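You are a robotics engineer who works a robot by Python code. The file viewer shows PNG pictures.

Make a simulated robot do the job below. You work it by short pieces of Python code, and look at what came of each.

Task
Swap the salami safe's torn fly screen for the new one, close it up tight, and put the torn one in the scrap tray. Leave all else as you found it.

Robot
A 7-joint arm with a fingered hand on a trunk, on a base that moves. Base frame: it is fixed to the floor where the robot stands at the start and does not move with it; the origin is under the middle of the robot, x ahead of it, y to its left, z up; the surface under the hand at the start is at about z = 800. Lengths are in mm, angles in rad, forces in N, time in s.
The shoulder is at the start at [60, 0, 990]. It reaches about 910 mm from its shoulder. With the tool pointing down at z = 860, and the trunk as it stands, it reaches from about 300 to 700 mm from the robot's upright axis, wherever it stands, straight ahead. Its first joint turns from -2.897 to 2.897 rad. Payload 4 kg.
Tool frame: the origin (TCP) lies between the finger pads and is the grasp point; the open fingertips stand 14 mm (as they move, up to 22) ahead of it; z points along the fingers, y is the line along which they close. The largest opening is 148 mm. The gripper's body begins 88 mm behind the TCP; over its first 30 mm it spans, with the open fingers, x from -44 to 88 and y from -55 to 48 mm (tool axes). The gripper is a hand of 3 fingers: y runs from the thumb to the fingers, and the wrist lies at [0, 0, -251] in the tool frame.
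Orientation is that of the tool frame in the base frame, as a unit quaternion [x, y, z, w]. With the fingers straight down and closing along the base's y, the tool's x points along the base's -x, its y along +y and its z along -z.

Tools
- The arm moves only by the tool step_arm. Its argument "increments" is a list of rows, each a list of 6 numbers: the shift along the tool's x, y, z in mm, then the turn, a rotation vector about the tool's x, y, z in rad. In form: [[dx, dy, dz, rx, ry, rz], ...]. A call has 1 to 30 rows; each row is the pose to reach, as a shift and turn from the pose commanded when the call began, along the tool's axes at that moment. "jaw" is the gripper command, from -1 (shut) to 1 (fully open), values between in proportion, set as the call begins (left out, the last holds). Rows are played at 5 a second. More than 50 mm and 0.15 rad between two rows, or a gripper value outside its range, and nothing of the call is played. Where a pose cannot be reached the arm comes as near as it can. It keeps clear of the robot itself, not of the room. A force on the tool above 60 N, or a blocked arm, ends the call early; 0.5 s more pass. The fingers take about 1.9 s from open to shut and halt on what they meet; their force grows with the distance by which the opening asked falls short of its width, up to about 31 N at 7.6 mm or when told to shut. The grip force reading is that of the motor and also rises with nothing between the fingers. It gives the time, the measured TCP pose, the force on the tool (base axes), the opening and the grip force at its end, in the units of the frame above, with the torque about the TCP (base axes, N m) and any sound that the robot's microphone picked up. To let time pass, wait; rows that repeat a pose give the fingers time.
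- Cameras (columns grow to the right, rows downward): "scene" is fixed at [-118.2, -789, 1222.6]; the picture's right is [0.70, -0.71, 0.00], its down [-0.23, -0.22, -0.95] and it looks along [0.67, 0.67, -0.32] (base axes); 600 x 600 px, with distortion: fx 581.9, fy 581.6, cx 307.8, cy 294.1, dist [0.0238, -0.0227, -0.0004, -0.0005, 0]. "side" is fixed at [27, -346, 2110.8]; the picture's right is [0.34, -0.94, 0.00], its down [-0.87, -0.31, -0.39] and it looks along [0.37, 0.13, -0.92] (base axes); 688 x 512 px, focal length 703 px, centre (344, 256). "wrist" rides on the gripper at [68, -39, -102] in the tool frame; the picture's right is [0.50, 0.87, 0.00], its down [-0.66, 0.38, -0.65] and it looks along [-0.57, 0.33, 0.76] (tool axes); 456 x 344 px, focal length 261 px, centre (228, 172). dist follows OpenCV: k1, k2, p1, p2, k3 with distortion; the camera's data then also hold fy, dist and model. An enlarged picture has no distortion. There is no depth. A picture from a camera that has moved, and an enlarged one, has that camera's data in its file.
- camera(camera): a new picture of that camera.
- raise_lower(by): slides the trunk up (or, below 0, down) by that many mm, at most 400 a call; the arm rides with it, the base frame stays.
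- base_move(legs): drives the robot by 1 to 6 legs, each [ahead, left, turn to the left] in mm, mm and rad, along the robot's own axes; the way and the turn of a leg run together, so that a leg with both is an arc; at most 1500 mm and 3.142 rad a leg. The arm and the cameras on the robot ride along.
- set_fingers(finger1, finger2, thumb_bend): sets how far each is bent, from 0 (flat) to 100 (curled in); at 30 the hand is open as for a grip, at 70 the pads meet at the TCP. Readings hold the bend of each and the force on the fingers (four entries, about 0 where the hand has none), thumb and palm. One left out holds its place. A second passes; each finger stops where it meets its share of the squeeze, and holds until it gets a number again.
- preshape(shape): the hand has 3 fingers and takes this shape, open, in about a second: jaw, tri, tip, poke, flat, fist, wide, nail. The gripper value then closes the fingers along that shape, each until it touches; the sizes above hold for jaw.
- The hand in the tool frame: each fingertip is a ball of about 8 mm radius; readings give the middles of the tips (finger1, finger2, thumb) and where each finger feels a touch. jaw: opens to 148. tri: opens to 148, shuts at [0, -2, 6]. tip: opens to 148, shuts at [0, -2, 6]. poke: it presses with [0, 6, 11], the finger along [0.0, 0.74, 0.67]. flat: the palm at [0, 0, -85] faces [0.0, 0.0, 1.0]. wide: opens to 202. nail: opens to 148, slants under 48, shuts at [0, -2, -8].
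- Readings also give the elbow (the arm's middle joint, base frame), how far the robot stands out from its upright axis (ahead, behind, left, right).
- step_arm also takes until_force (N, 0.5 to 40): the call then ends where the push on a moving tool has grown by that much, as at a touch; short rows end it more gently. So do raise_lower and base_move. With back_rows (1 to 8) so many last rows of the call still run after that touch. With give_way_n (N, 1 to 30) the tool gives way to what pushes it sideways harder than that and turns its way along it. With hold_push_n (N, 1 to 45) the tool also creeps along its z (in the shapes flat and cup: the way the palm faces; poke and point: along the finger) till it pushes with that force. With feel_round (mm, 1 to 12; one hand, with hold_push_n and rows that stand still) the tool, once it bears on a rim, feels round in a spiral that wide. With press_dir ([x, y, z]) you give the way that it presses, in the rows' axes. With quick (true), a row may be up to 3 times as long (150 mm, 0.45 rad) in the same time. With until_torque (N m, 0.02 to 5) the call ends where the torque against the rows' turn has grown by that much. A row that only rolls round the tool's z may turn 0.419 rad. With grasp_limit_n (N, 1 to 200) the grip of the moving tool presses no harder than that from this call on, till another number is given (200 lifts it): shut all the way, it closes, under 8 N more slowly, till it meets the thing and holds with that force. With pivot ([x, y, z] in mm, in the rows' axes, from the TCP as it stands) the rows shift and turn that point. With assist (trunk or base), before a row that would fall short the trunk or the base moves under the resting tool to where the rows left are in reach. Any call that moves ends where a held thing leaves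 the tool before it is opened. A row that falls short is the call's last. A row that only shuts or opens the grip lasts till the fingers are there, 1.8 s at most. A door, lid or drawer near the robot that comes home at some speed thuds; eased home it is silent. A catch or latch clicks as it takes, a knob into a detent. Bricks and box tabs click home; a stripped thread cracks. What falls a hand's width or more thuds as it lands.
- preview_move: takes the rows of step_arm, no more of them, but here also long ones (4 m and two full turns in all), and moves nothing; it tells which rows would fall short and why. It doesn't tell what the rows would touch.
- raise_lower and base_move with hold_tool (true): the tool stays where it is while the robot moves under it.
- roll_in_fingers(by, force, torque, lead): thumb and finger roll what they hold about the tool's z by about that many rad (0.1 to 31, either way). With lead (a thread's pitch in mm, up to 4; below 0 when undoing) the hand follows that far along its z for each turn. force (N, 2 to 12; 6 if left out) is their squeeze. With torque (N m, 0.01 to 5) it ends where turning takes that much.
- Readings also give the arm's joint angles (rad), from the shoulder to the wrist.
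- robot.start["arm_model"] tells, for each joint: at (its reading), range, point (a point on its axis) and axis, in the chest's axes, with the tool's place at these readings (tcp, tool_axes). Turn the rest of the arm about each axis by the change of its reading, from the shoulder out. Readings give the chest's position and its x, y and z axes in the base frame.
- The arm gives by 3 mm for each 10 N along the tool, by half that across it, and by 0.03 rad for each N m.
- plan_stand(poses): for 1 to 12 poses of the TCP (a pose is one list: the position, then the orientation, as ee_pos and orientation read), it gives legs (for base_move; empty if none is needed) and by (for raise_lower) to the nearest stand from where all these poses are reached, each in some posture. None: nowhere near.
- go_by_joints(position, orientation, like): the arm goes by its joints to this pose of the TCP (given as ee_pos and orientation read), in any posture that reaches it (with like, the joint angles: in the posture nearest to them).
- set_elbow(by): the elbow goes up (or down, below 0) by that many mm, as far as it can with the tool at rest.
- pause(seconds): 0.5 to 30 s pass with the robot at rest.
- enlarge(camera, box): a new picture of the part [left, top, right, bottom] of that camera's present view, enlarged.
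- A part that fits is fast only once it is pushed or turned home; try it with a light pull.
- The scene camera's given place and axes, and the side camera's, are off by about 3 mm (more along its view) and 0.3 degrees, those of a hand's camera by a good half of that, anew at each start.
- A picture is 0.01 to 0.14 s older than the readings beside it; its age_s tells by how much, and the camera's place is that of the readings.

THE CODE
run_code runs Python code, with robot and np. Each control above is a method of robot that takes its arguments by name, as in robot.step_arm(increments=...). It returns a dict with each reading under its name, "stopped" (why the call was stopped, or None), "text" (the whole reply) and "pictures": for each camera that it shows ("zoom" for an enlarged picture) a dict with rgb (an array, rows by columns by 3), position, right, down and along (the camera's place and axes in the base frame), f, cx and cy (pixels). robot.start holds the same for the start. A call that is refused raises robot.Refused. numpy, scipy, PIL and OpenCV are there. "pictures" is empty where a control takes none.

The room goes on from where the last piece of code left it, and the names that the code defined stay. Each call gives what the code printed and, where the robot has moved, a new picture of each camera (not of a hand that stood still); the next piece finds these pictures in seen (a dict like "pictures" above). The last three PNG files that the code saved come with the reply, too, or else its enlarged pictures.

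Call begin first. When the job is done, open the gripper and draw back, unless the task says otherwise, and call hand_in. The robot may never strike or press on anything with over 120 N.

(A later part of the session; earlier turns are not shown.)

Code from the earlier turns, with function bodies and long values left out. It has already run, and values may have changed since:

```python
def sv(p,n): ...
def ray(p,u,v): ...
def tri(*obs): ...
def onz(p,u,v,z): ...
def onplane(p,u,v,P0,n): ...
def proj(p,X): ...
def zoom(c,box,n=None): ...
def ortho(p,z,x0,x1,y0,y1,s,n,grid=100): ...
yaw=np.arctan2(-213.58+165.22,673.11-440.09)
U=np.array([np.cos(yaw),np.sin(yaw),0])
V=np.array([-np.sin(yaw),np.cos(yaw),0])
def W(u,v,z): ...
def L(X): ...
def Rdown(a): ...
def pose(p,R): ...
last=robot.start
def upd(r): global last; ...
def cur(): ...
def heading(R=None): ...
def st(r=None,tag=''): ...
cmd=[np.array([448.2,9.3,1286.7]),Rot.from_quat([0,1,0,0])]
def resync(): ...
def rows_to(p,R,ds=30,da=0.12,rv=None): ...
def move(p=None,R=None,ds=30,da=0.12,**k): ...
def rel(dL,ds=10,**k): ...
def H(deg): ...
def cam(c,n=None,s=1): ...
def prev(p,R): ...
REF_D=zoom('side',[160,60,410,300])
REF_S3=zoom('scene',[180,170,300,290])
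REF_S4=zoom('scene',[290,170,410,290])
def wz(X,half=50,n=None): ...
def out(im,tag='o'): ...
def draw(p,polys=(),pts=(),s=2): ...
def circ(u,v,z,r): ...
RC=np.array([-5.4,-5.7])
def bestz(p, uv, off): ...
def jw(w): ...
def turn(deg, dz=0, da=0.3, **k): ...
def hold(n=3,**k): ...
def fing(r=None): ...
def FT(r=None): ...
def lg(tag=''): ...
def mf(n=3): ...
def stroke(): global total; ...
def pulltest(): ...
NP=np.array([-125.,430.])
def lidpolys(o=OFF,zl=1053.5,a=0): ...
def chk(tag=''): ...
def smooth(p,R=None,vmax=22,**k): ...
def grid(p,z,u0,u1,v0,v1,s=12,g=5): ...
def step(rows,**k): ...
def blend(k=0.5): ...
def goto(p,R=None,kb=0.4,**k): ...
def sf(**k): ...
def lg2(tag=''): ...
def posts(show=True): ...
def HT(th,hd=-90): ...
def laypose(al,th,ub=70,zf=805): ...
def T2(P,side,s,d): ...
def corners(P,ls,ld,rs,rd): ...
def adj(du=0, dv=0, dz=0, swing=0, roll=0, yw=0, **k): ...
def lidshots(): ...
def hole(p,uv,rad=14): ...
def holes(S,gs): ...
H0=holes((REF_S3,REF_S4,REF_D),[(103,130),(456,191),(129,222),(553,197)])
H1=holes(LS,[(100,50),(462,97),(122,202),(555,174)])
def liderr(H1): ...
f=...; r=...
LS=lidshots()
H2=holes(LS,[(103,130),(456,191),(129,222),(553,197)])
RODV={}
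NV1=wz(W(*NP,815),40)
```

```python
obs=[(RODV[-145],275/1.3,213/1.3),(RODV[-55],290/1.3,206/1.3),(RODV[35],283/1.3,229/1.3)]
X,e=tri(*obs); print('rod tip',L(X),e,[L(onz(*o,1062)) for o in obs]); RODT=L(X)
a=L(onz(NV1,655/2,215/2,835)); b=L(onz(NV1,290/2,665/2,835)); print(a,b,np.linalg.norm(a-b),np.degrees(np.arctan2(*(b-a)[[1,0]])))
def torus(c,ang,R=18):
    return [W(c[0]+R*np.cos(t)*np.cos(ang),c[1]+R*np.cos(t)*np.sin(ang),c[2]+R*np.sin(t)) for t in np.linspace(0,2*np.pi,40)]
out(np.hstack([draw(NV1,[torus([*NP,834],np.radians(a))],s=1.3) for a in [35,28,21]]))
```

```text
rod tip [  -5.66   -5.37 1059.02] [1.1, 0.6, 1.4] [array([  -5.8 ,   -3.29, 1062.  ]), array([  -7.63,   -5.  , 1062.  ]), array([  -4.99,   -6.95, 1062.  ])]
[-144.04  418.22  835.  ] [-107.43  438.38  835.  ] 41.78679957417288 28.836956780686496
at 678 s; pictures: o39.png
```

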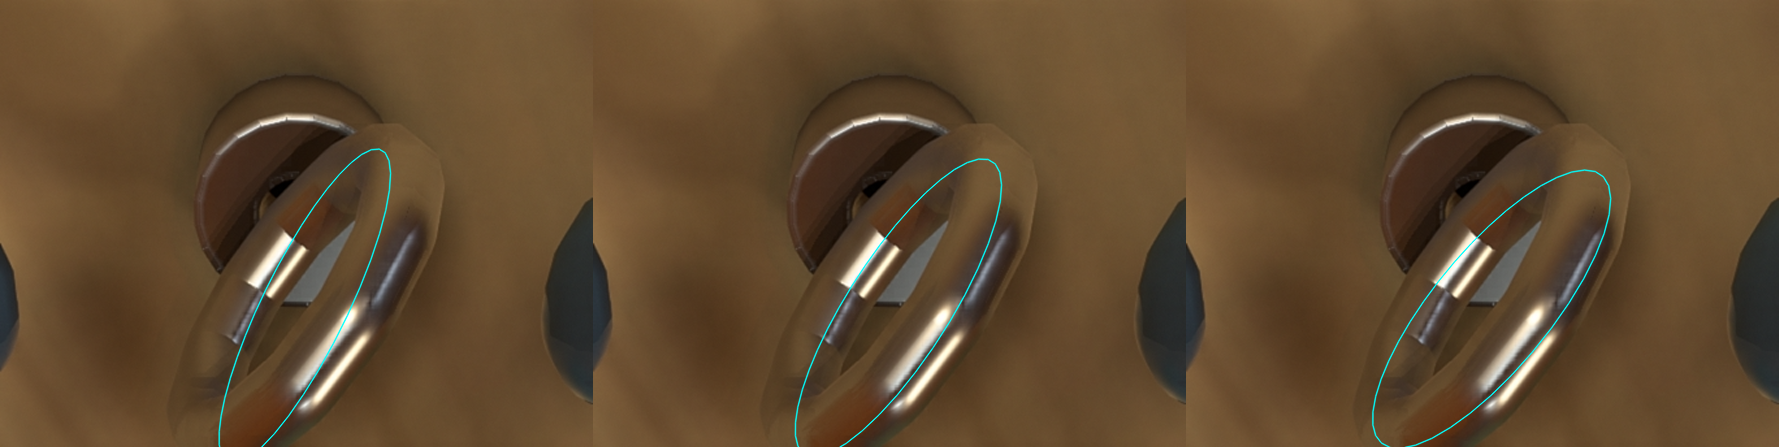

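```python
move(W(-124.7,430.3,870),H(24)); move(W(-124.7,430.3,828),ds=8); r=move(W(-124.7,430.3,812),ds=1,until_force=2); st()
rel([0,0,0.4])
for w in [32,25,21,17,14]:
    hold(2,jaw=jw(w),grasp_limit_n=200); f=mf(); print(w,last['width'],last['grasp_force'],f); fing()
    if last['grasp_force']>11: break
NUTW=w
a=zoom('wrist',[135,90,321,230])
rel([0,0,30],ds=3); print(mf()); fing()
b=zoom('wrist',[135,90,321,230]); out(np.hstack([draw(a,s=1.5),draw(b,s=1.5)]))
```

```text
STOP stopped in row 15: the force on the tool changed by as much as was asked; the commanded pose now lies on the row's line, as far along as the tool got
 t 683.7 L [-125.03  431.19  815.7 ] hd 23.8 zax [   -0.61     1.91 -1000.  ] F [-0.27 -1.18  1.3 ] T [-0.02  0.08 -0.03] w 51.4 g 0.1 stop stopped in row 15: the force on the tool changed by as much as was asked; the commanded pose now lies on the row's line, as far along as the tool got
32 31.6 0.0 [-0.   -0.28  0.04]
  tips [[21.4, 11.6, 6.1], [-20.0, 10.9, 5.8], [-0.2, -23.9, 6.4]] ff [0.0, 0.0, 0.1, 0.0, 0.0, 0.1] bend [62.0, 62.0, 62.0] [('mean force', [-0.06, -0.27, 0.04])]
25 24.4 2.4 [-0.06 -0.16  0.1 ]
  tips [[15.7, 8.3, 4.7], [-15.3, 9.2, 4.7], [0.2, -17.5, 6.1]] ff [3.0, 2.3, 0.0, 0.1, 2.9, 0.0] bend [65.0, 66.0, 63.0] [('mean force', [-0.09, -0.14, 0.1]), ('touch', [[9.5, 6.1, 4.4], [-8.4, 6.2, 4.6], [1.7, -11.2, 4.8]])]
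21 23.6 11.5 [ 0.48 -0.11  0.01]
  tips [[15.1, 8.8, 3.6], [-13.9, 7.2, 3.9], [-0.2, -16.7, 4.9]] ff [9.3, 7.7, 0.1, 0.0, 7.7, 0.0] bend [66.0, 66.0, 64.0] [('mean force', [0.45, -0.21, 0.01]), ('touch', [[9.9, 5.5, 3.7], [-8.1, 6.4, 3.7], [1.4, -12.5, 5.5]])]
[-0.09 -0.07 -0.79]
  tips [[15.1, 8.8, 3.6], [-13.9, 8.1, 4.2], [-0.2, -16.7, 4.9]] ff [9.6, 7.8, 0.1, 0.1, 7.3, 0.0] bend [65.0, 66.0, 64.0] [('mean force', [-0.1, -0.05, -0.79]), ('touch', [[9.8, 5.8, 4.1], [-7.7, 6.7, 4.8], [2.0, -12.4, 5.3]])]
at 693 s; pictures: scene, wrist, side, o40.png
```

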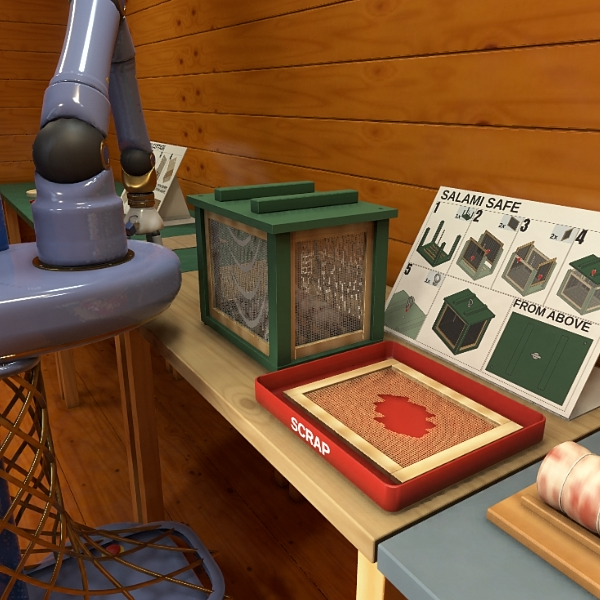

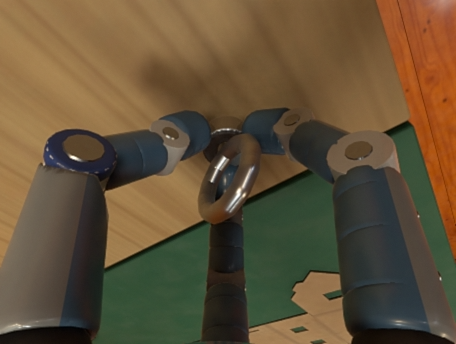

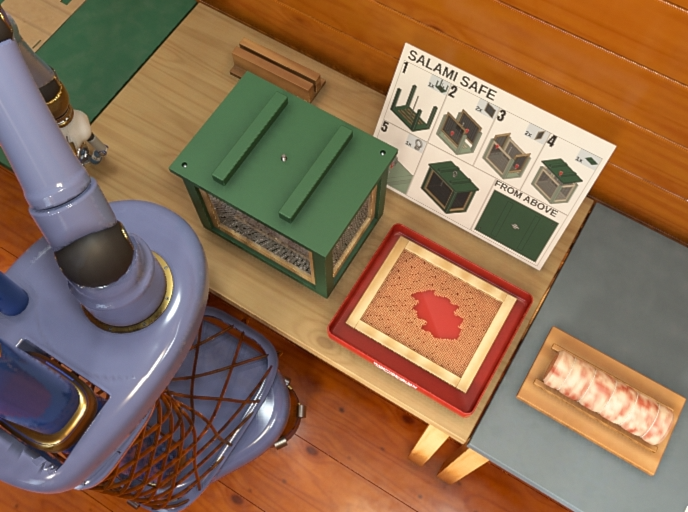

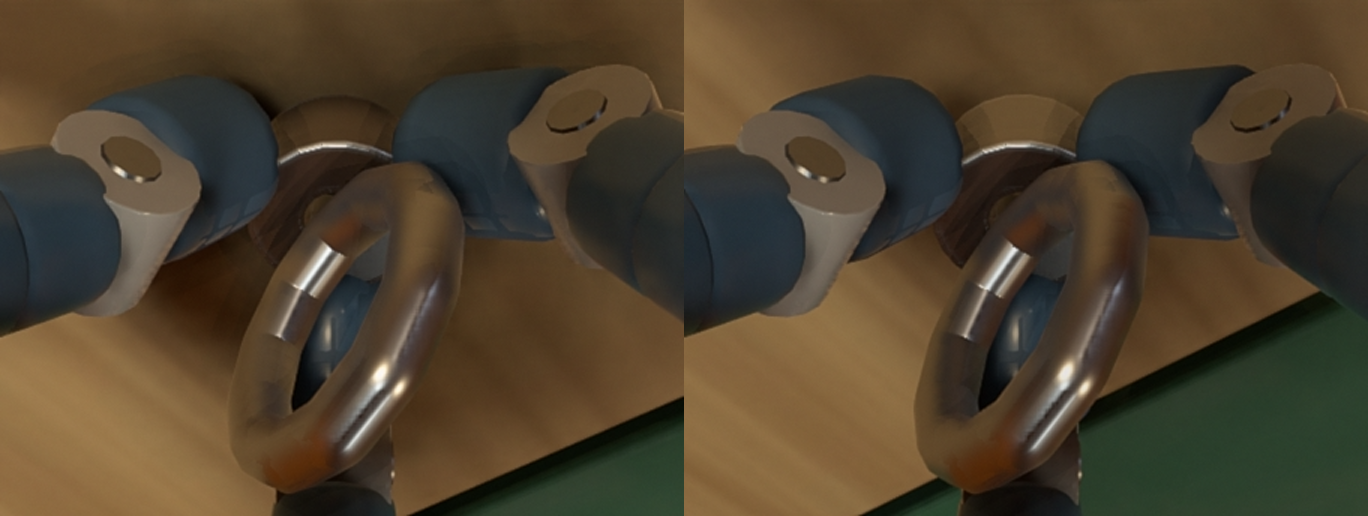

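```python
rel([0,0,-26],ds=4); r=rel([0,0,-6],ds=0.7,until_force=2); st()
hold(2,jaw=jw(28)); fing()
r=rel([0,0,-3],ds=0.5,until_force=4); st(); fing()
for w in [24.5,21]:
    r=hold(8,jaw=jw(w),hold_push_n=5); st(); fing()
a=zoom('wrist',[135,90,321,230])
rel([0,0,30],ds=3); print(mf()); fing()
b=zoom('wrist',[135,90,321,230]); out(np.hstack([draw(a,s=1.5),draw(b,s=1.5)]))
```

```text
STOP stopped in row 9: the force on the tool changed by as much as was asked; the commanded pose now lies on the row's line, as far along as the tool got
 t 697.7 L [-123.08  430.67  815.7 ] hd 23.8 zax [   -0.61     1.91 -1000.  ] F [ 0.35  0.28 -0.8 ] T [ 0.    0.03 -0.01] w 23.6 g 11.8 stop stopped in row 9: the force on the tool changed by as much as was asked; the commanded pose now lies on the row's line, as far along as the tool got
  tips [[17.0, 10.0, 5.3], [-15.9, 9.8, 4.3], [-0.1, -19.5, 4.0]] ff [0.3, 0.0, 0.0, 0.1, 0.3, 0.0] bend [64.0, 65.0, 62.0] [('mean force', [-0.04, -0.25, 0.15]), ('touch', [[9.5, 6.9, 4.9], None, None])]
STOP stopped in row 6: the force on the tool changed by as much as was asked; the commanded pose now lies on the row's line, as far along as the tool got
 t 700.9 L [-125.34  430.72  812.5 ] hd 23.8 zax [   -0.61     1.91 -1000.  ] F [ 0.32 -0.55  2.8 ] T [-0.06 -0.02  0.  ] w 27.2 g 0.0 stop stopped in row 6: the force on the tool changed by as much as was asked; the commanded pose now lies on the row's line, as far along as the tool got
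  tips [[17.0, 10.0, 5.3], [-15.7, 9.3, 5.5], [-0.3, -18.8, 5.0]] ff [0.7, 0.1, 0.1, 0.0, 2.5, 0.0] bend [64.0, 65.0, 63.0] [('touch', [[15.9, 6.0, 11.2], None, [0.0, -19.4, 12.3]])]
 t 703.8 L [-125.26  430.84  812.4 ] hd 23.8 zax [   -0.61     1.91 -1000.  ] F [0.11 0.43 5.2 ] T [-0.01  0.05  0.  ] w 25.9 g 2.8 stop None
  tips [[15.9, 9.0, 5.3], [-15.7, 9.1, 4.4], [-0.4, -18.5, 4.9]] ff [4.6, 1.2, 0.0, 0.0, 2.0, 0.0] bend [65.0, 65.0, 63.0] [('mean force', [-0.2, -0.16, 5.04]), ('touch', [[13.2, 6.4, 9.9], [-10.5, 5.9, 6.6], [0.7, -16.1, 8.9]])]
 t 706.0 L [-123.94  429.88  813.4 ] hd 23.8 zax [    0.     0. -1000.] F [ 0.26 -0.25  7.  ] T [-0.11  0.03  0.  ] w 25.2 g 17.3 stop None
  tips [[15.0, 9.5, 3.8], [-12.9, 8.0, 4.1], [-0.5, -15.9, 4.5]] ff [16.8, 13.5, 0.0, 0.0, 19.0, 0.0] bend [66.0, 67.0, 64.0] [('mean force', [-0.09, -0.89, 4.56]), ('touch', [[11.1, 6.8, 5.6], [-8.0, 5.9, 4.2], [1.1, -12.9, 7.4]])]
[-0.24  0.14 -0.64]
  tips [[15.0, 9.5, 3.8], [-13.5, 7.9, 3.9], [-0.5, -15.9, 4.5]] ff [15.0, 13.1, 0.1, 0.0, 11.9, 0.0] bend [66.0, 67.0, 64.0] [('mean force', [-0.21, 0.19, -0.64]), ('touch', [[11.5, 6.7, 3.8], [-7.6, 6.4, 4.6], [1.0, -10.9, 3.8]])]
at 709 s; pictures: scene, wrist, side, o41.png
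```

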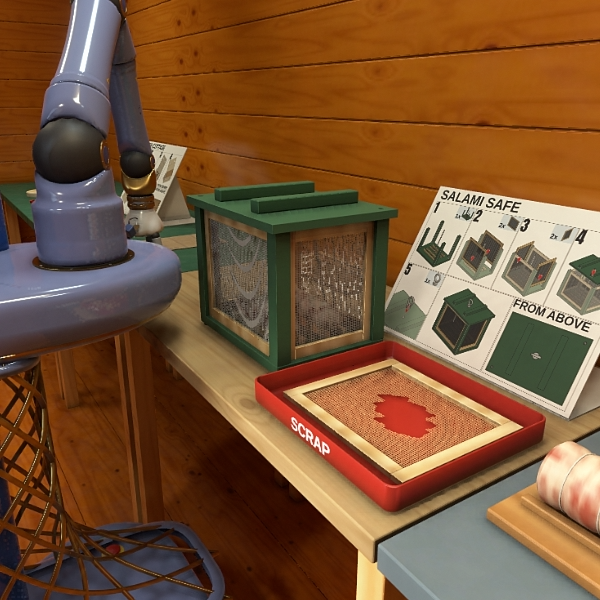

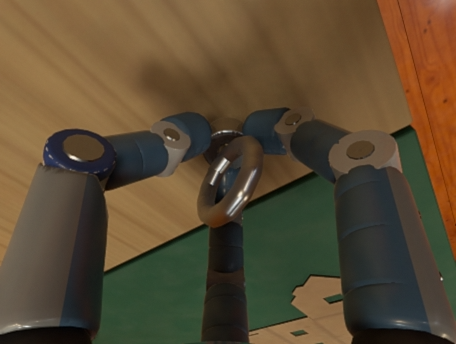

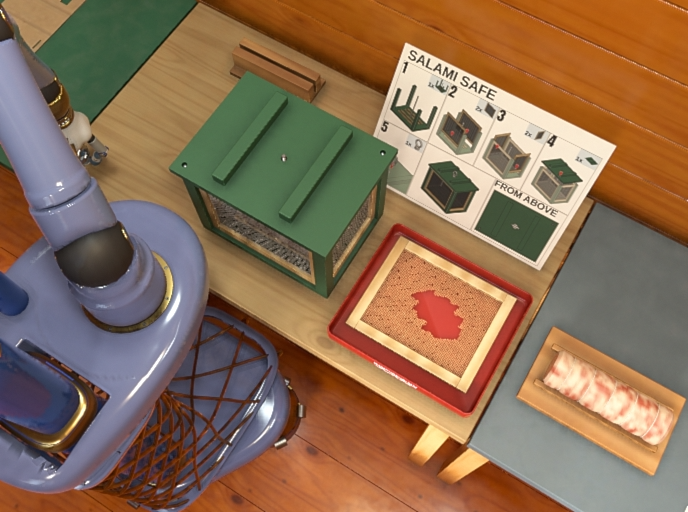

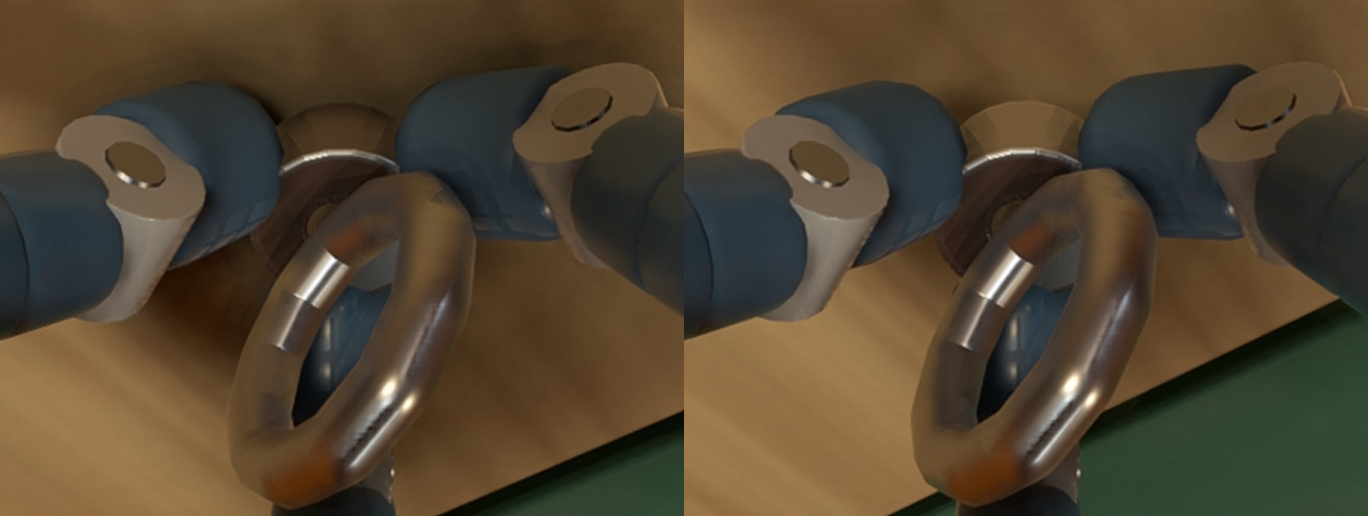

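```python
NUTREF=b
smooth(W(*NP,950),H(24),vmax=15); smooth(W(-40,430,1130),H(24),vmax=20); fing(); blend(0.4)
smooth(W(-5.6,-5.4,1130),H(48),vmax=24); blend(0.4); fing(); print(last['joint angles'])
goto(W(-5.6,-5.4,1098),H(48),ds=5); hold(3); st(); fing()
c=zoom('wrist',[135,90,321,230]); out(np.hstack([draw(NUTREF,s=1.5),draw(c,s=1.5)]))
NS1=zoom('scene',[255,145,315,205]); ND1=zoom('side',[253,128,313,173]); out(np.hstack([NS1['rgb'][44:556],ND1['rgb']]))
```

```text
tips [[15.5, 8.6, 4.4], [-13.5, 7.9, 3.9], [-0.5, -15.9, 4.5]] ff [13.0, 10.4, 0.1, 0.1, 10.2, 0.0] bend [65.0, 67.0, 64.0] [('touch', [[11.5, 7.0, 3.7], [-7.9, 6.2, 4.6], [0.4, -10.6, 3.5]])]
  tips [[15.5, 8.6, 4.4], [-13.5, 7.9, 3.9], [-0.5, -15.9, 4.5]] ff [14.5, 10.8, 0.1, 0.0, 10.7, 0.0] bend [66.0, 67.0, 64.0] [('touch', [[11.2, 7.3, 4.0], [-8.2, 6.9, 3.7], [0.0, -11.1, 3.8]])]
[-0.389, -0.014, -0.745, 1.993, -0.01, 1.159, -2.759]
 t 725.4 L [  -5.41   -5.92 1098.9 ] hd 48.2 zax [    0.     0. -1000.] F [-0.31  0.04  0.1 ] T [ 0.01 -0.02 -0.01] w 25.1 g 16.8 stop None
  tips [[15.5, 8.6, 4.4], [-13.5, 7.9, 3.9], [-0.5, -15.9, 4.5]] ff [15.0, 11.0, 0.0, 0.0, 11.0, 0.0] bend [66.0, 67.0, 64.0] [('mean force', [-0.02, -0.02, -0.86]), ('touch', [[10.6, 6.4, 4.7], [-7.5, 7.2, 4.1], [0.8, -11.4, 3.8]])]
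at 725 s; pictures: scene, wrist, side, o42.png, o43.png
```

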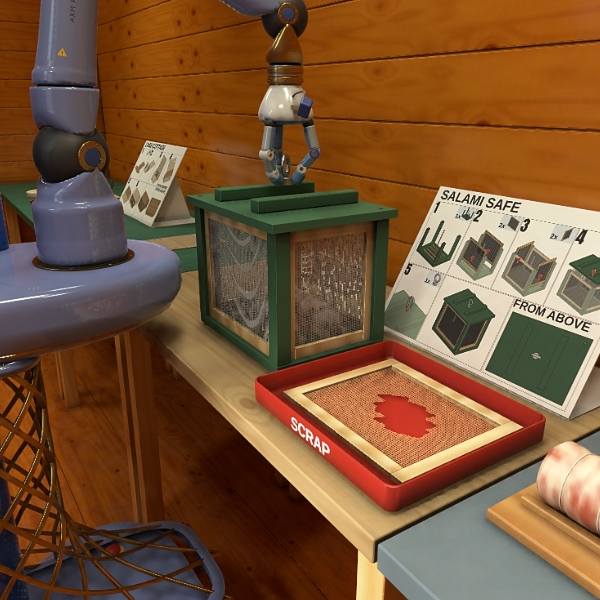

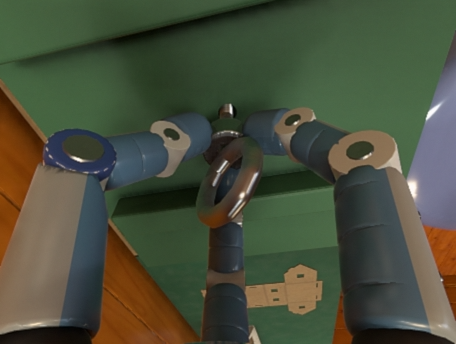

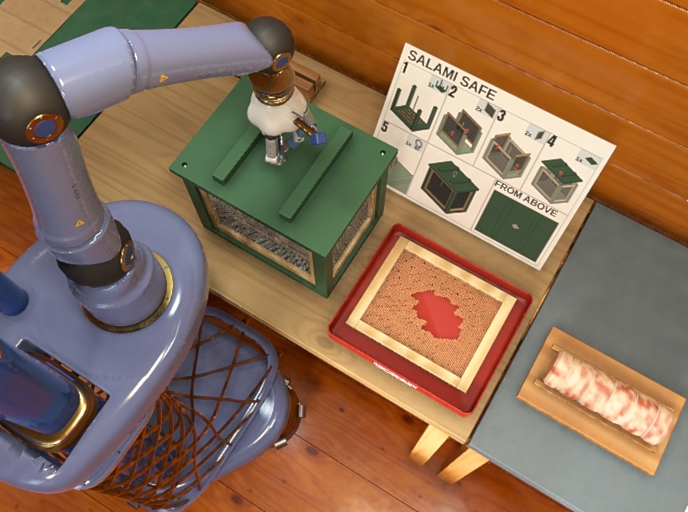

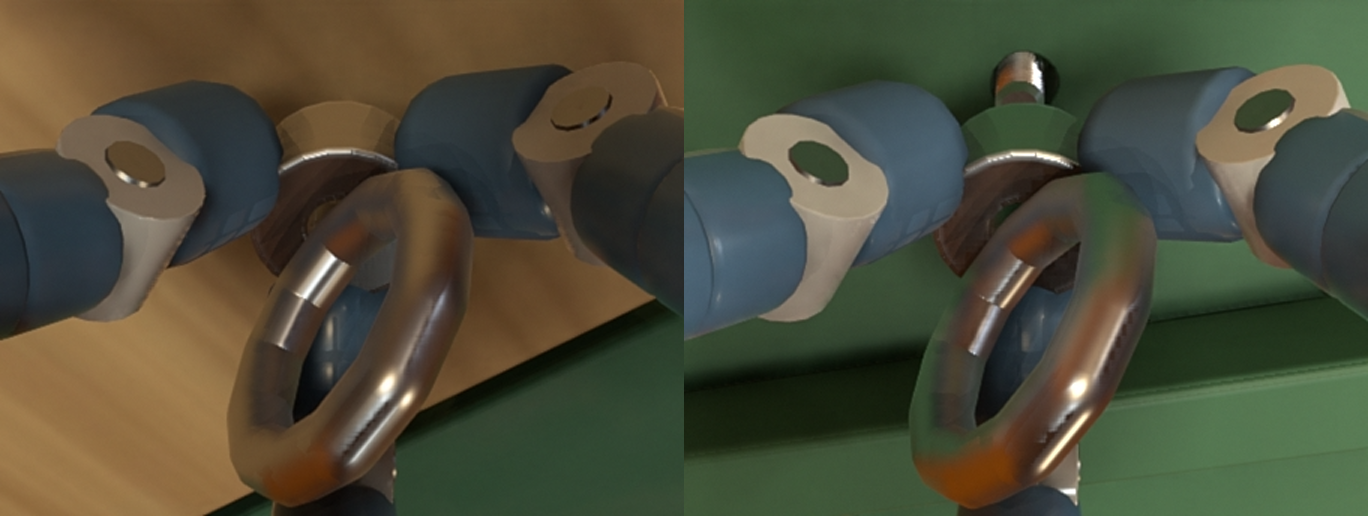

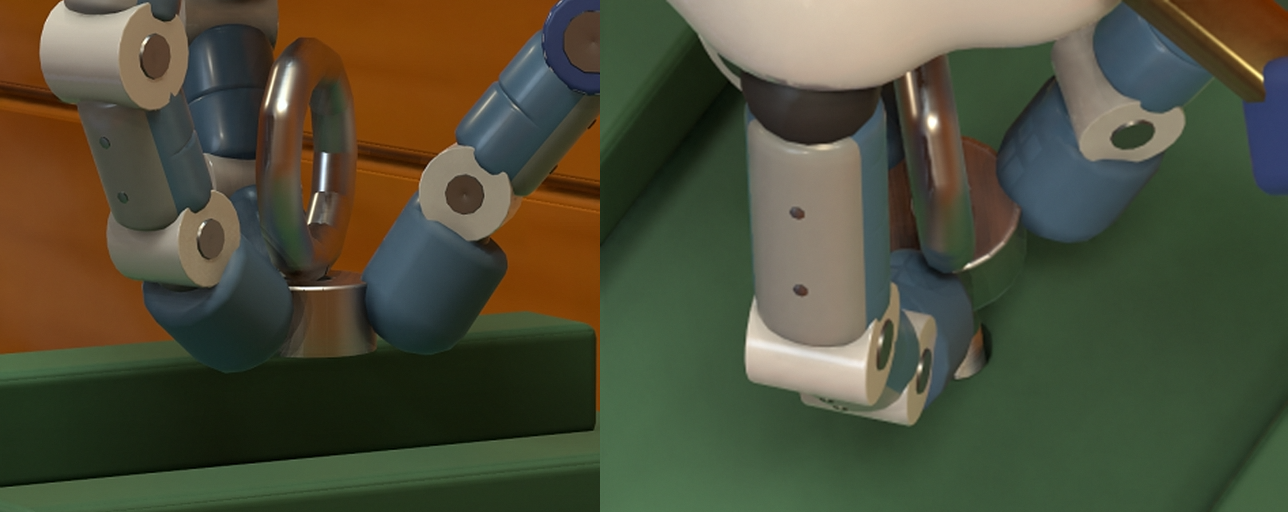

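```python
zt=cur()[0][2]; dirc=-(cur()[1].apply([0.866,-0.5,0])); dL=np.array([dirc@U,dirc@V])
nb=L(onz(c,336/1.5,101/1.5,zt-12.6))[:2]+12*dL; nt=L(onz(c,334/1.5,151/1.5,zt-0.6))[:2]+12*dL
hh=L(onz(c,341/1.5,52/1.5,1053.5))[:2]+5.8*dL
print('nut bottom',nb,'nut top',nt,'lid hole',hh,'rod (same heading, z1060.5)',L(onz(RODV[35],283/1.3,229/1.3,1060.5)),'tcp',L(cur()[0]))
print('touch centre',[1.5,0.3], 'in L',cur()[1].apply([1.5,0.3,0])@np.array([U,V]).T)
```

```text
nut bottom [-5.01 -9.17] nut top [-4.76 -8.94] lid hole [-5.08 -6.19] rod (same heading, z1060.5) [  -4.63   -6.21 1060.5 ] tcp [  -5.41   -5.92 1098.9 ]
touch centre [1.5, 0.3] in L [-1.22 -0.92]
at 725 s; pictures: none, as the robot has not moved
```

```python
move(W(-5.1,-4.0,1080),H(48),ds=3); hold(2)
r=rel([0,0,-12],ds=0.5,until_force=2.5); f=lg2(); fing(); print(r.get('sound'))
c=zoom('wrist',[135,90,321,230]); NS2=zoom('scene',[255,160,315,220]); out(np.hstack([draw(c,s=1.5)[:512],NS2['rgb'][:512]]))
```

```text
STOP stopped in row 14: the force on the tool changed by as much as was asked; the commanded pose now lies on the row's line, as far along as the tool got
 cmd [  -5.1   -4.  1073.2] meas [  -3.78   -3.95 1073.3 ] F [ 1.98  0.64 -1.98] g 13.8 touch [[9.8, 7.1, 3.5], [-7.5, 7.1, 3.8], [2.3, -10.7, 3.9]]
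  tips [[15.5, 8.6, 4.4], [-13.5, 7.9, 3.9], [-0.5, -15.9, 4.5]] ff [12.1, 9.2, 0.0, 0.0, 9.6, 0.1] bend [66.0, 67.0, 64.0] [('mean force', [2.07, 0.22, -1.98]), ('touch', [[9.8, 7.1, 3.5], [-7.5, 7.1, 3.8], [2.3, -10.7, 3.9]])]
None
at 733 s; pictures: scene, wrist, side, o44.png
```

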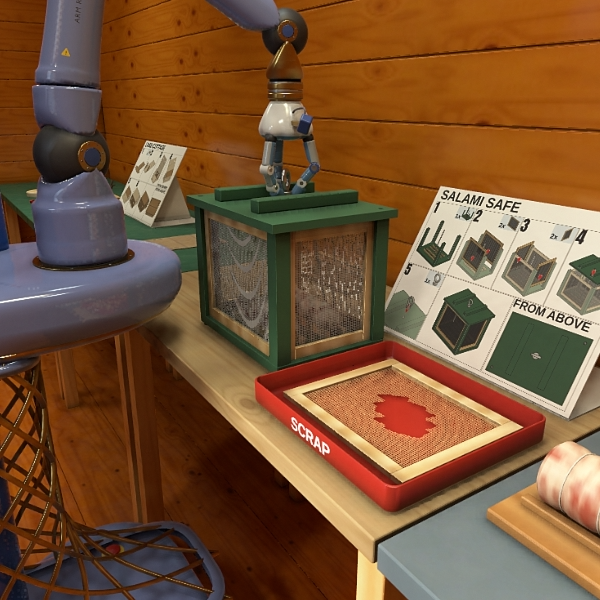

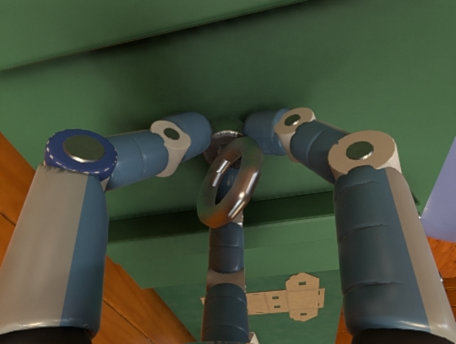

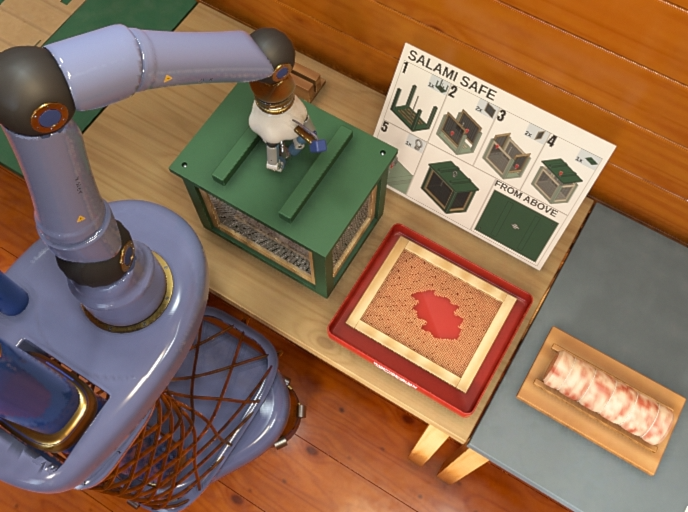

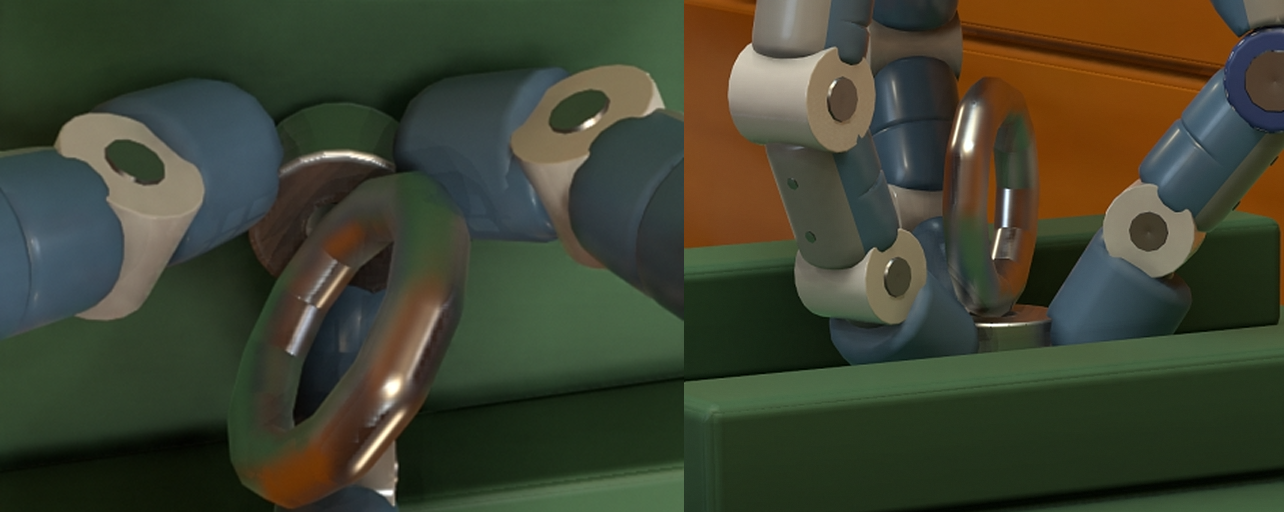

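```python
total=0
rel([0.3,0,-1.0]); lg()
for i in range(6):
    r=turn(-50,dz=-0.2,da=0.15,pivot=[1.3,-0.2,0],until_torque=0.3); total+=50
    f=lg()
    if r['stopped']: print(r['stopped']); break
    if np.linalg.norm(f)>10: break
print(last['joint angles']); fing()
held=pulltest()
NS2=zoom('scene',[255,160,315,220],'a.png')
```

```text
tot 0 hd 48 cmd [  -4.8   -4.  1072.2] meas [  -3.58   -3.91 1073.  ] F [0.7  0.7  0.37] Tz 0.01 g 13.7 24.4 
 tot 50 hd -2 cmd [  -4.22   -4.95 1072.  ] meas [  -5.14   -4.74 1073.9 ] F [ 0.16 -0.71  1.  ] Tz 0.03 g 14.3 24.4 
 tot 100 hd -52 cmd [  -4.56   -6.   1071.8 ] meas [  -4.4    -6.84 1072.4 ] F [-0.56 -0.3   0.28] Tz 0.03 g 13.7 24.4 
 tot 150 hd -102 cmd [  -5.6    -6.41 1071.6 ] meas [  -5.29   -6.51 1071.5 ] F [-2.49  1.22  0.45] Tz 0.03 g 16.1 24.9 
 tot 200 hd -152 cmd [  -6.58   -5.89 1071.4 ] meas [  -5.88   -6.12 1071.4 ] F [-2.34  1.81  0.39] Tz 0.05 g 17.8 25.3 
 tot 250 hd 158 cmd [  -6.8   -4.8 1071.2] meas [  -6.4   -4.6 1072.5] F [-0.64  2.54  1.01] Tz 0.06 g 16.5 24.9 
 tot 300 hd 108 cmd [  -6.11   -3.93 1071.  ] meas [  -6.09   -4.12 1072.9 ] F [0.21 1.44 0.97] Tz 0.04 g 14.6 24.3 
[-0.827, 0.152, -1.264, 2.108, 0.169, 0.995, 2.297]
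  tips [[15.5, 8.6, 4.4], [-13.5, 7.9, 3.9], [0.1, -15.8, 3.8]] ff [12.5, 9.3, 0.0, 0.1, 10.0, 0.0] bend [66.0, 67.0, 64.0] [('mean force', [0.5, 1.37, 0.97]), ('touch', [[11.0, 7.6, 3.7], [-7.6, 7.3, 4.5], [1.8, -10.3, 3.5]])]
pull [-1.51, -2.14, -4.64] held
at 757 s; pictures: scene, wrist, side, a.png
```

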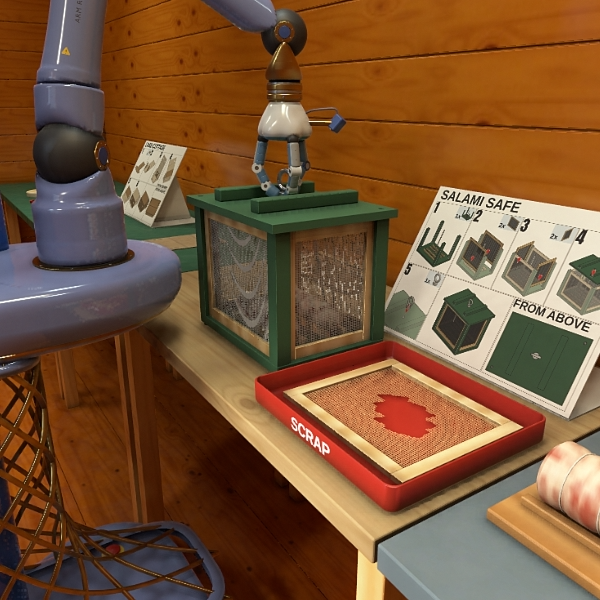

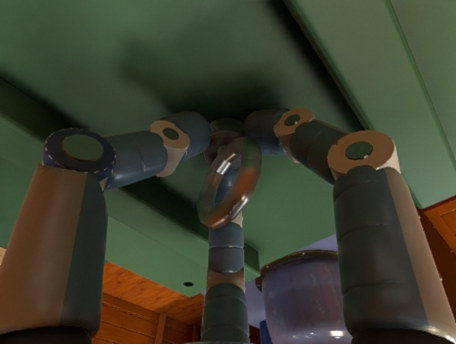

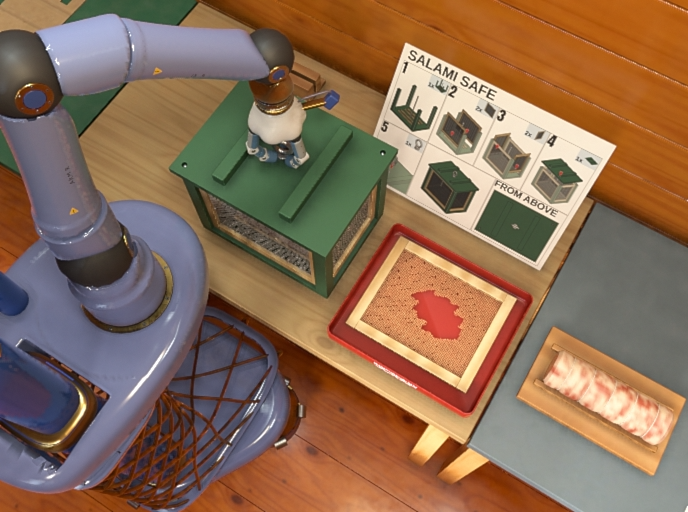

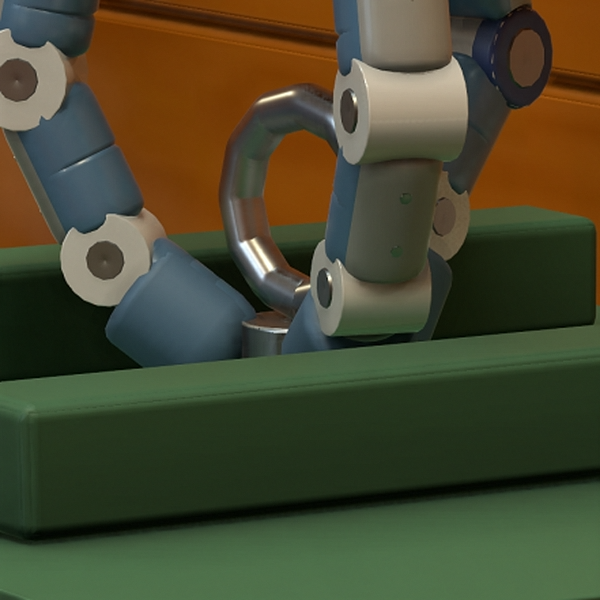

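```python
RC2=np.array([-5.7,-5.0])
hd0=48.0
def ringtop():
    p=zoom('scene',[255,160,315,220]); return p
def down_stroke(g=15,tq=0.15):
    global total
    hold(2,jaw=jw(40),grasp_limit_n=200)
    z=max(1068.8,1060.5-total/360*1.25+13)
    move(W(*RC2,z),cmd[1],ds=2)
    turn(300,da=0.35); 
    hold(10,jaw=-1,grasp_limit_n=g); print('  touch',last.get('touch'),last['grasp_force'])
    assert last['grasp_force']>6 and 15<last['width']<26
    for i in range(3):
        h0=heading(cmd[1])
        r=turn(-100,dz=-0.35 if cmd[0][2]>1068.2 else 0,da=0.15,until_torque=tq)
        total+=round(np.degrees((h0-heading(cmd[1])+0.3)%(2*np.pi)-0.3))
        f=lg()
        if r['stopped']: print(r['stopped'],r['wrist_torque'],r.get('sound')); return False
        assert np.linalg.norm(f)<10
    return True
for k in range(4):
    ok=down_stroke()
    if not ok: break
zoom('scene',[255,160,315,220],'a.png')
```

```text
touch [[9.6, 6.9, 5.5], [-9.9, 5.7, 5.4], [-1.0, -10.8, 5.2]] 14.4
 tot 400 hd -52 cmd [  -5.7    -5.   1072.11] meas [  -5.41   -5.41 1073.  ] F [ 0.31  2.11 -1.99] Tz 0.09 g 15.1 20.5 
 tot 500 hd -152 cmd [  -5.7    -5.   1071.76] meas [  -5.14   -4.74 1073.6 ] F [ 0.77  1.94 -0.17] Tz 0.03 g 15.0 20.9 
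 tot 600 hd 108 cmd [  -5.7    -5.   1071.41] meas [  -4.92   -6.33 1072.7 ] F [-0.54 -0.03  0.2 ] Tz 0.00 g 14.3 18.8 
  touch [[10.1, 5.1, 5.1], [-10.7, 5.2, 5.7], [-0.8, -11.2, 5.4]] 10.7
 tot 700 hd -52 cmd [  -5.7    -5.   1071.07] meas [  -4.86   -5.61 1072.4 ] F [ 0.26  1.03 -0.12] Tz 0.05 g 14.6 20.1 
 tot 800 hd -152 cmd [  -5.7    -5.   1070.72] meas [  -6.29   -5.6  1071.5 ] F [-0.84  0.11  0.  ] Tz 0.03 g 14.6 20.5 
 tot 900 hd 108 cmd [  -5.7    -5.   1070.37] meas [  -5.91   -5.   1070.4 ] F [-2.69  2.61 -0.01] Tz 0.04 g 14.2 20.5 
  touch [[9.1, 5.6, 5.1], [-9.1, 7.6, 5.7], [1.2, -11.1, 5.7]] 15.0
 tot 1000 hd -52 cmd [  -5.7    -5.   1070.03] meas [  -5.39   -6.02 1070.9 ] F [-1.57 -3.15  0.12] Tz 0.05 g 15.3 17.0 
 tot 1100 hd -152 cmd [  -5.7    -5.   1069.68] meas [  -6.24   -4.36 1070.4 ] F [-3.72  2.37  0.03] Tz 0.04 g 14.9 17.0 
 tot 1200 hd 108 cmd [  -5.7    -5.   1069.33] meas [  -4.82   -3.86 1069.4 ] F [ 1.5   2.48 -0.22] Tz 0.01 g 15.4 16.5 
  touch [[10.9, 6.9, 5.6], [-10.4, 4.6, 6.0], [-0.8, -10.7, 5.0]] 10.1
 tot 1300 hd -52 cmd [  -5.7    -5.   1068.98] meas [  -4.93   -4.8  1070.5 ] F [-0.76  0.88  0.01] Tz 0.02 g 14.9 19.9 
 tot 1400 hd -152 cmd [  -5.7    -5.   1068.63] meas [  -4.28   -4.97 1070.1 ] F [-0.17  0.81  0.33] Tz 0.04 g 14.9 20.0 
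 tot 1500 hd 108 cmd [  -5.7    -5.   1068.28] meas [  -5.21   -6.39 1069.6 ] F [-0.6  -0.45  0.32] Tz 0.02 g 10.6 20.3
at 836 s; pictures: scene, wrist, side, a.png
```

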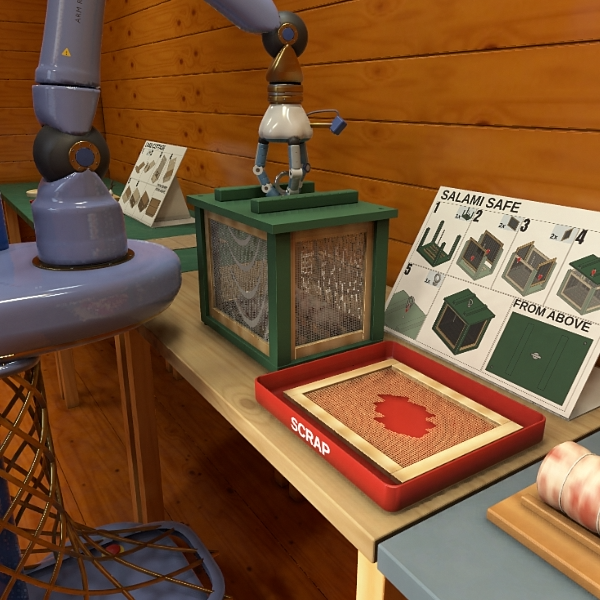

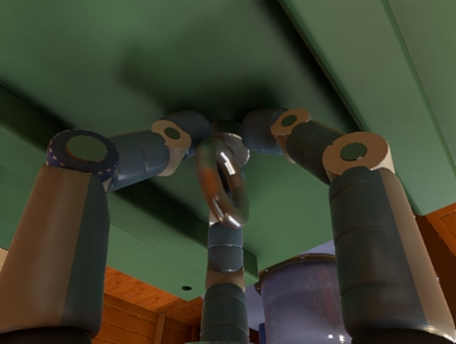

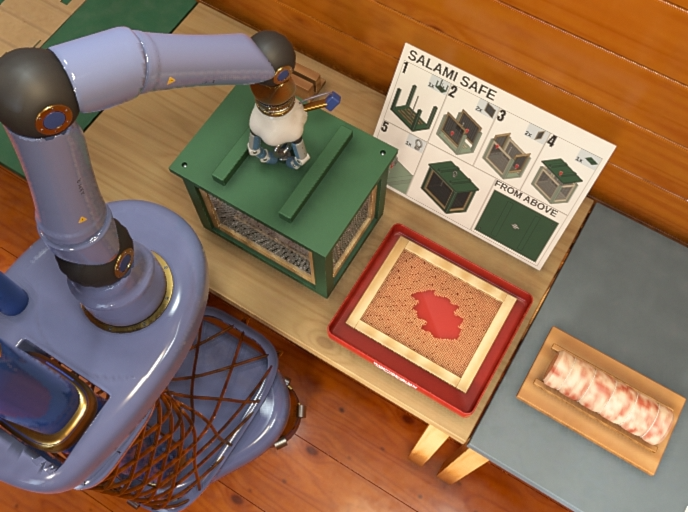

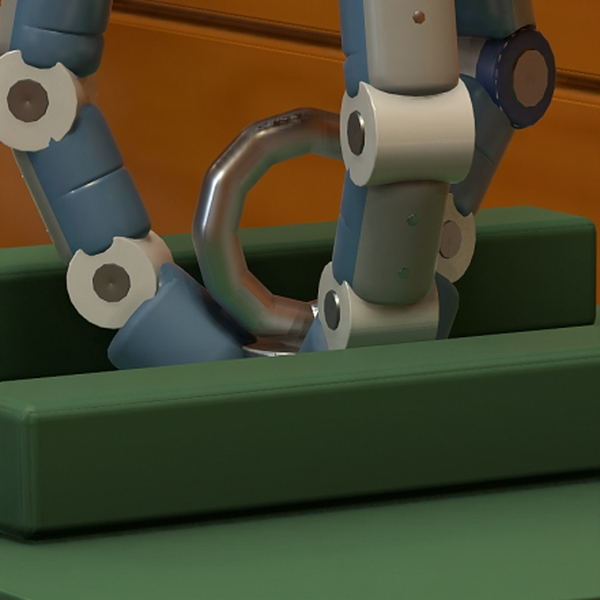

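```python
def down_stroke2(g=22,tq=0.12,back=300):
    global total
    hold(2,jaw=jw(40),grasp_limit_n=200)
    move(W(*RC2,1067.8),cmd[1],ds=2); 
    turn(back,da=0.35); print('  open F',mf(),last.get('touch'))
    hold(12,jaw=-1,grasp_limit_n=g); print('  touch',last.get('touch'),last['grasp_force'])
    assert last['grasp_force']>6 and 15<last['width']<26
    for i in range(5):
        h0=heading(cmd[1])
        r=turn(-back/5,dz=-0.12,da=0.06,until_torque=tq)
        total+=round(np.degrees((h0-heading(cmd[1])+0.3)%(2*np.pi)-0.3))
        f=lg()
        if r['stopped']: print(r['stopped'],r['wrist_torque'],r.get('sound')); return False
        assert np.linalg.norm(f)<10
    return True
for k in range(2):
    ok=down_stroke2()
    if not ok: break
fing(); print(last['joint angles'])
c=zoom('wrist',[135,90,321,230]); NS2=zoom('scene',[255,160,315,220]); out(np.hstack([draw(c,s=1.5)[:512],NS2['rgb'][:512]]))
```

```text
open F [ 0.05 -0.04  0.22] None
  touch [[9.4, 4.6, 4.8], [-10.6, 5.4, 5.6], [-0.3, -11.5, 4.9]] 21.9
 tot 1560 hd -12 cmd [  -5.7    -5.   1067.68] meas [  -5.32   -5.39 1067.8 ] F [0.07 2.55 0.01] Tz 0.05 g 21.9 21.3 
 tot 1620 hd -72 cmd [  -5.7    -5.   1067.56] meas [  -4.63   -4.74 1068.9 ] F [ 1.59  2.14 -0.21] Tz 0.00 g 22.0 21.2 
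 tot 1680 hd -132 cmd [  -5.7    -5.   1067.44] meas [  -5.58   -6.06 1068.3 ] F [ 1.77 -2.51  0.37] Tz 0.10 g 22.3 20.9 
 tot 1740 hd 168 cmd [  -5.7    -5.   1067.32] meas [  -5.47   -6.14 1068.9 ] F [-2.26 -3.18 -0.03] Tz 0.05 g 22.1 20.9 
 tot 1800 hd 108 cmd [  -5.7   -5.  1067.2] meas [  -6.33   -5.4  1067.3 ] F [-2.37  0.87  0.14] Tz 0.10 g 22.3 20.9 
  open F [-0.22  0.08  0.16] None
  touch [[10.3, 5.8, 4.8], [-9.3, 5.9, 4.8], [1.3, -12.7, 5.4]] 22.4
 tot 1849 hd -1 cmd [  -6.65   -4.85 1067.2 ] meas [  -6.75   -4.87 1067.2 ] F [-1.22 -1.   -0.24] Tz 0.23 g 22.4 18.8 
stopped in row 16: the torque grew by the amount asked; the commanded pose is now the measured one [-0.01, 0.01, 0.15] None
  tips [[13.8, 7.0, 4.9], [-15.1, 8.5, 4.8], [0.0, -14.7, 4.2]] ff [19.4, 23.7, 0.0, 0.0, 20.9, 0.1] bend [67.0, 65.0, 65.0] [('mean force', [-1.4, -0.73, -0.24]), ('touch', [[9.2, 6.8, 5.2], [-10.6, 5.8, 5.0], [-1.1, -11.6, 6.2]])]
[0.155, 0.056, -0.216, 2.122, 0.016, 0.96, -1.937]
at 883 s; pictures: scene, wrist, side, o45.png
```

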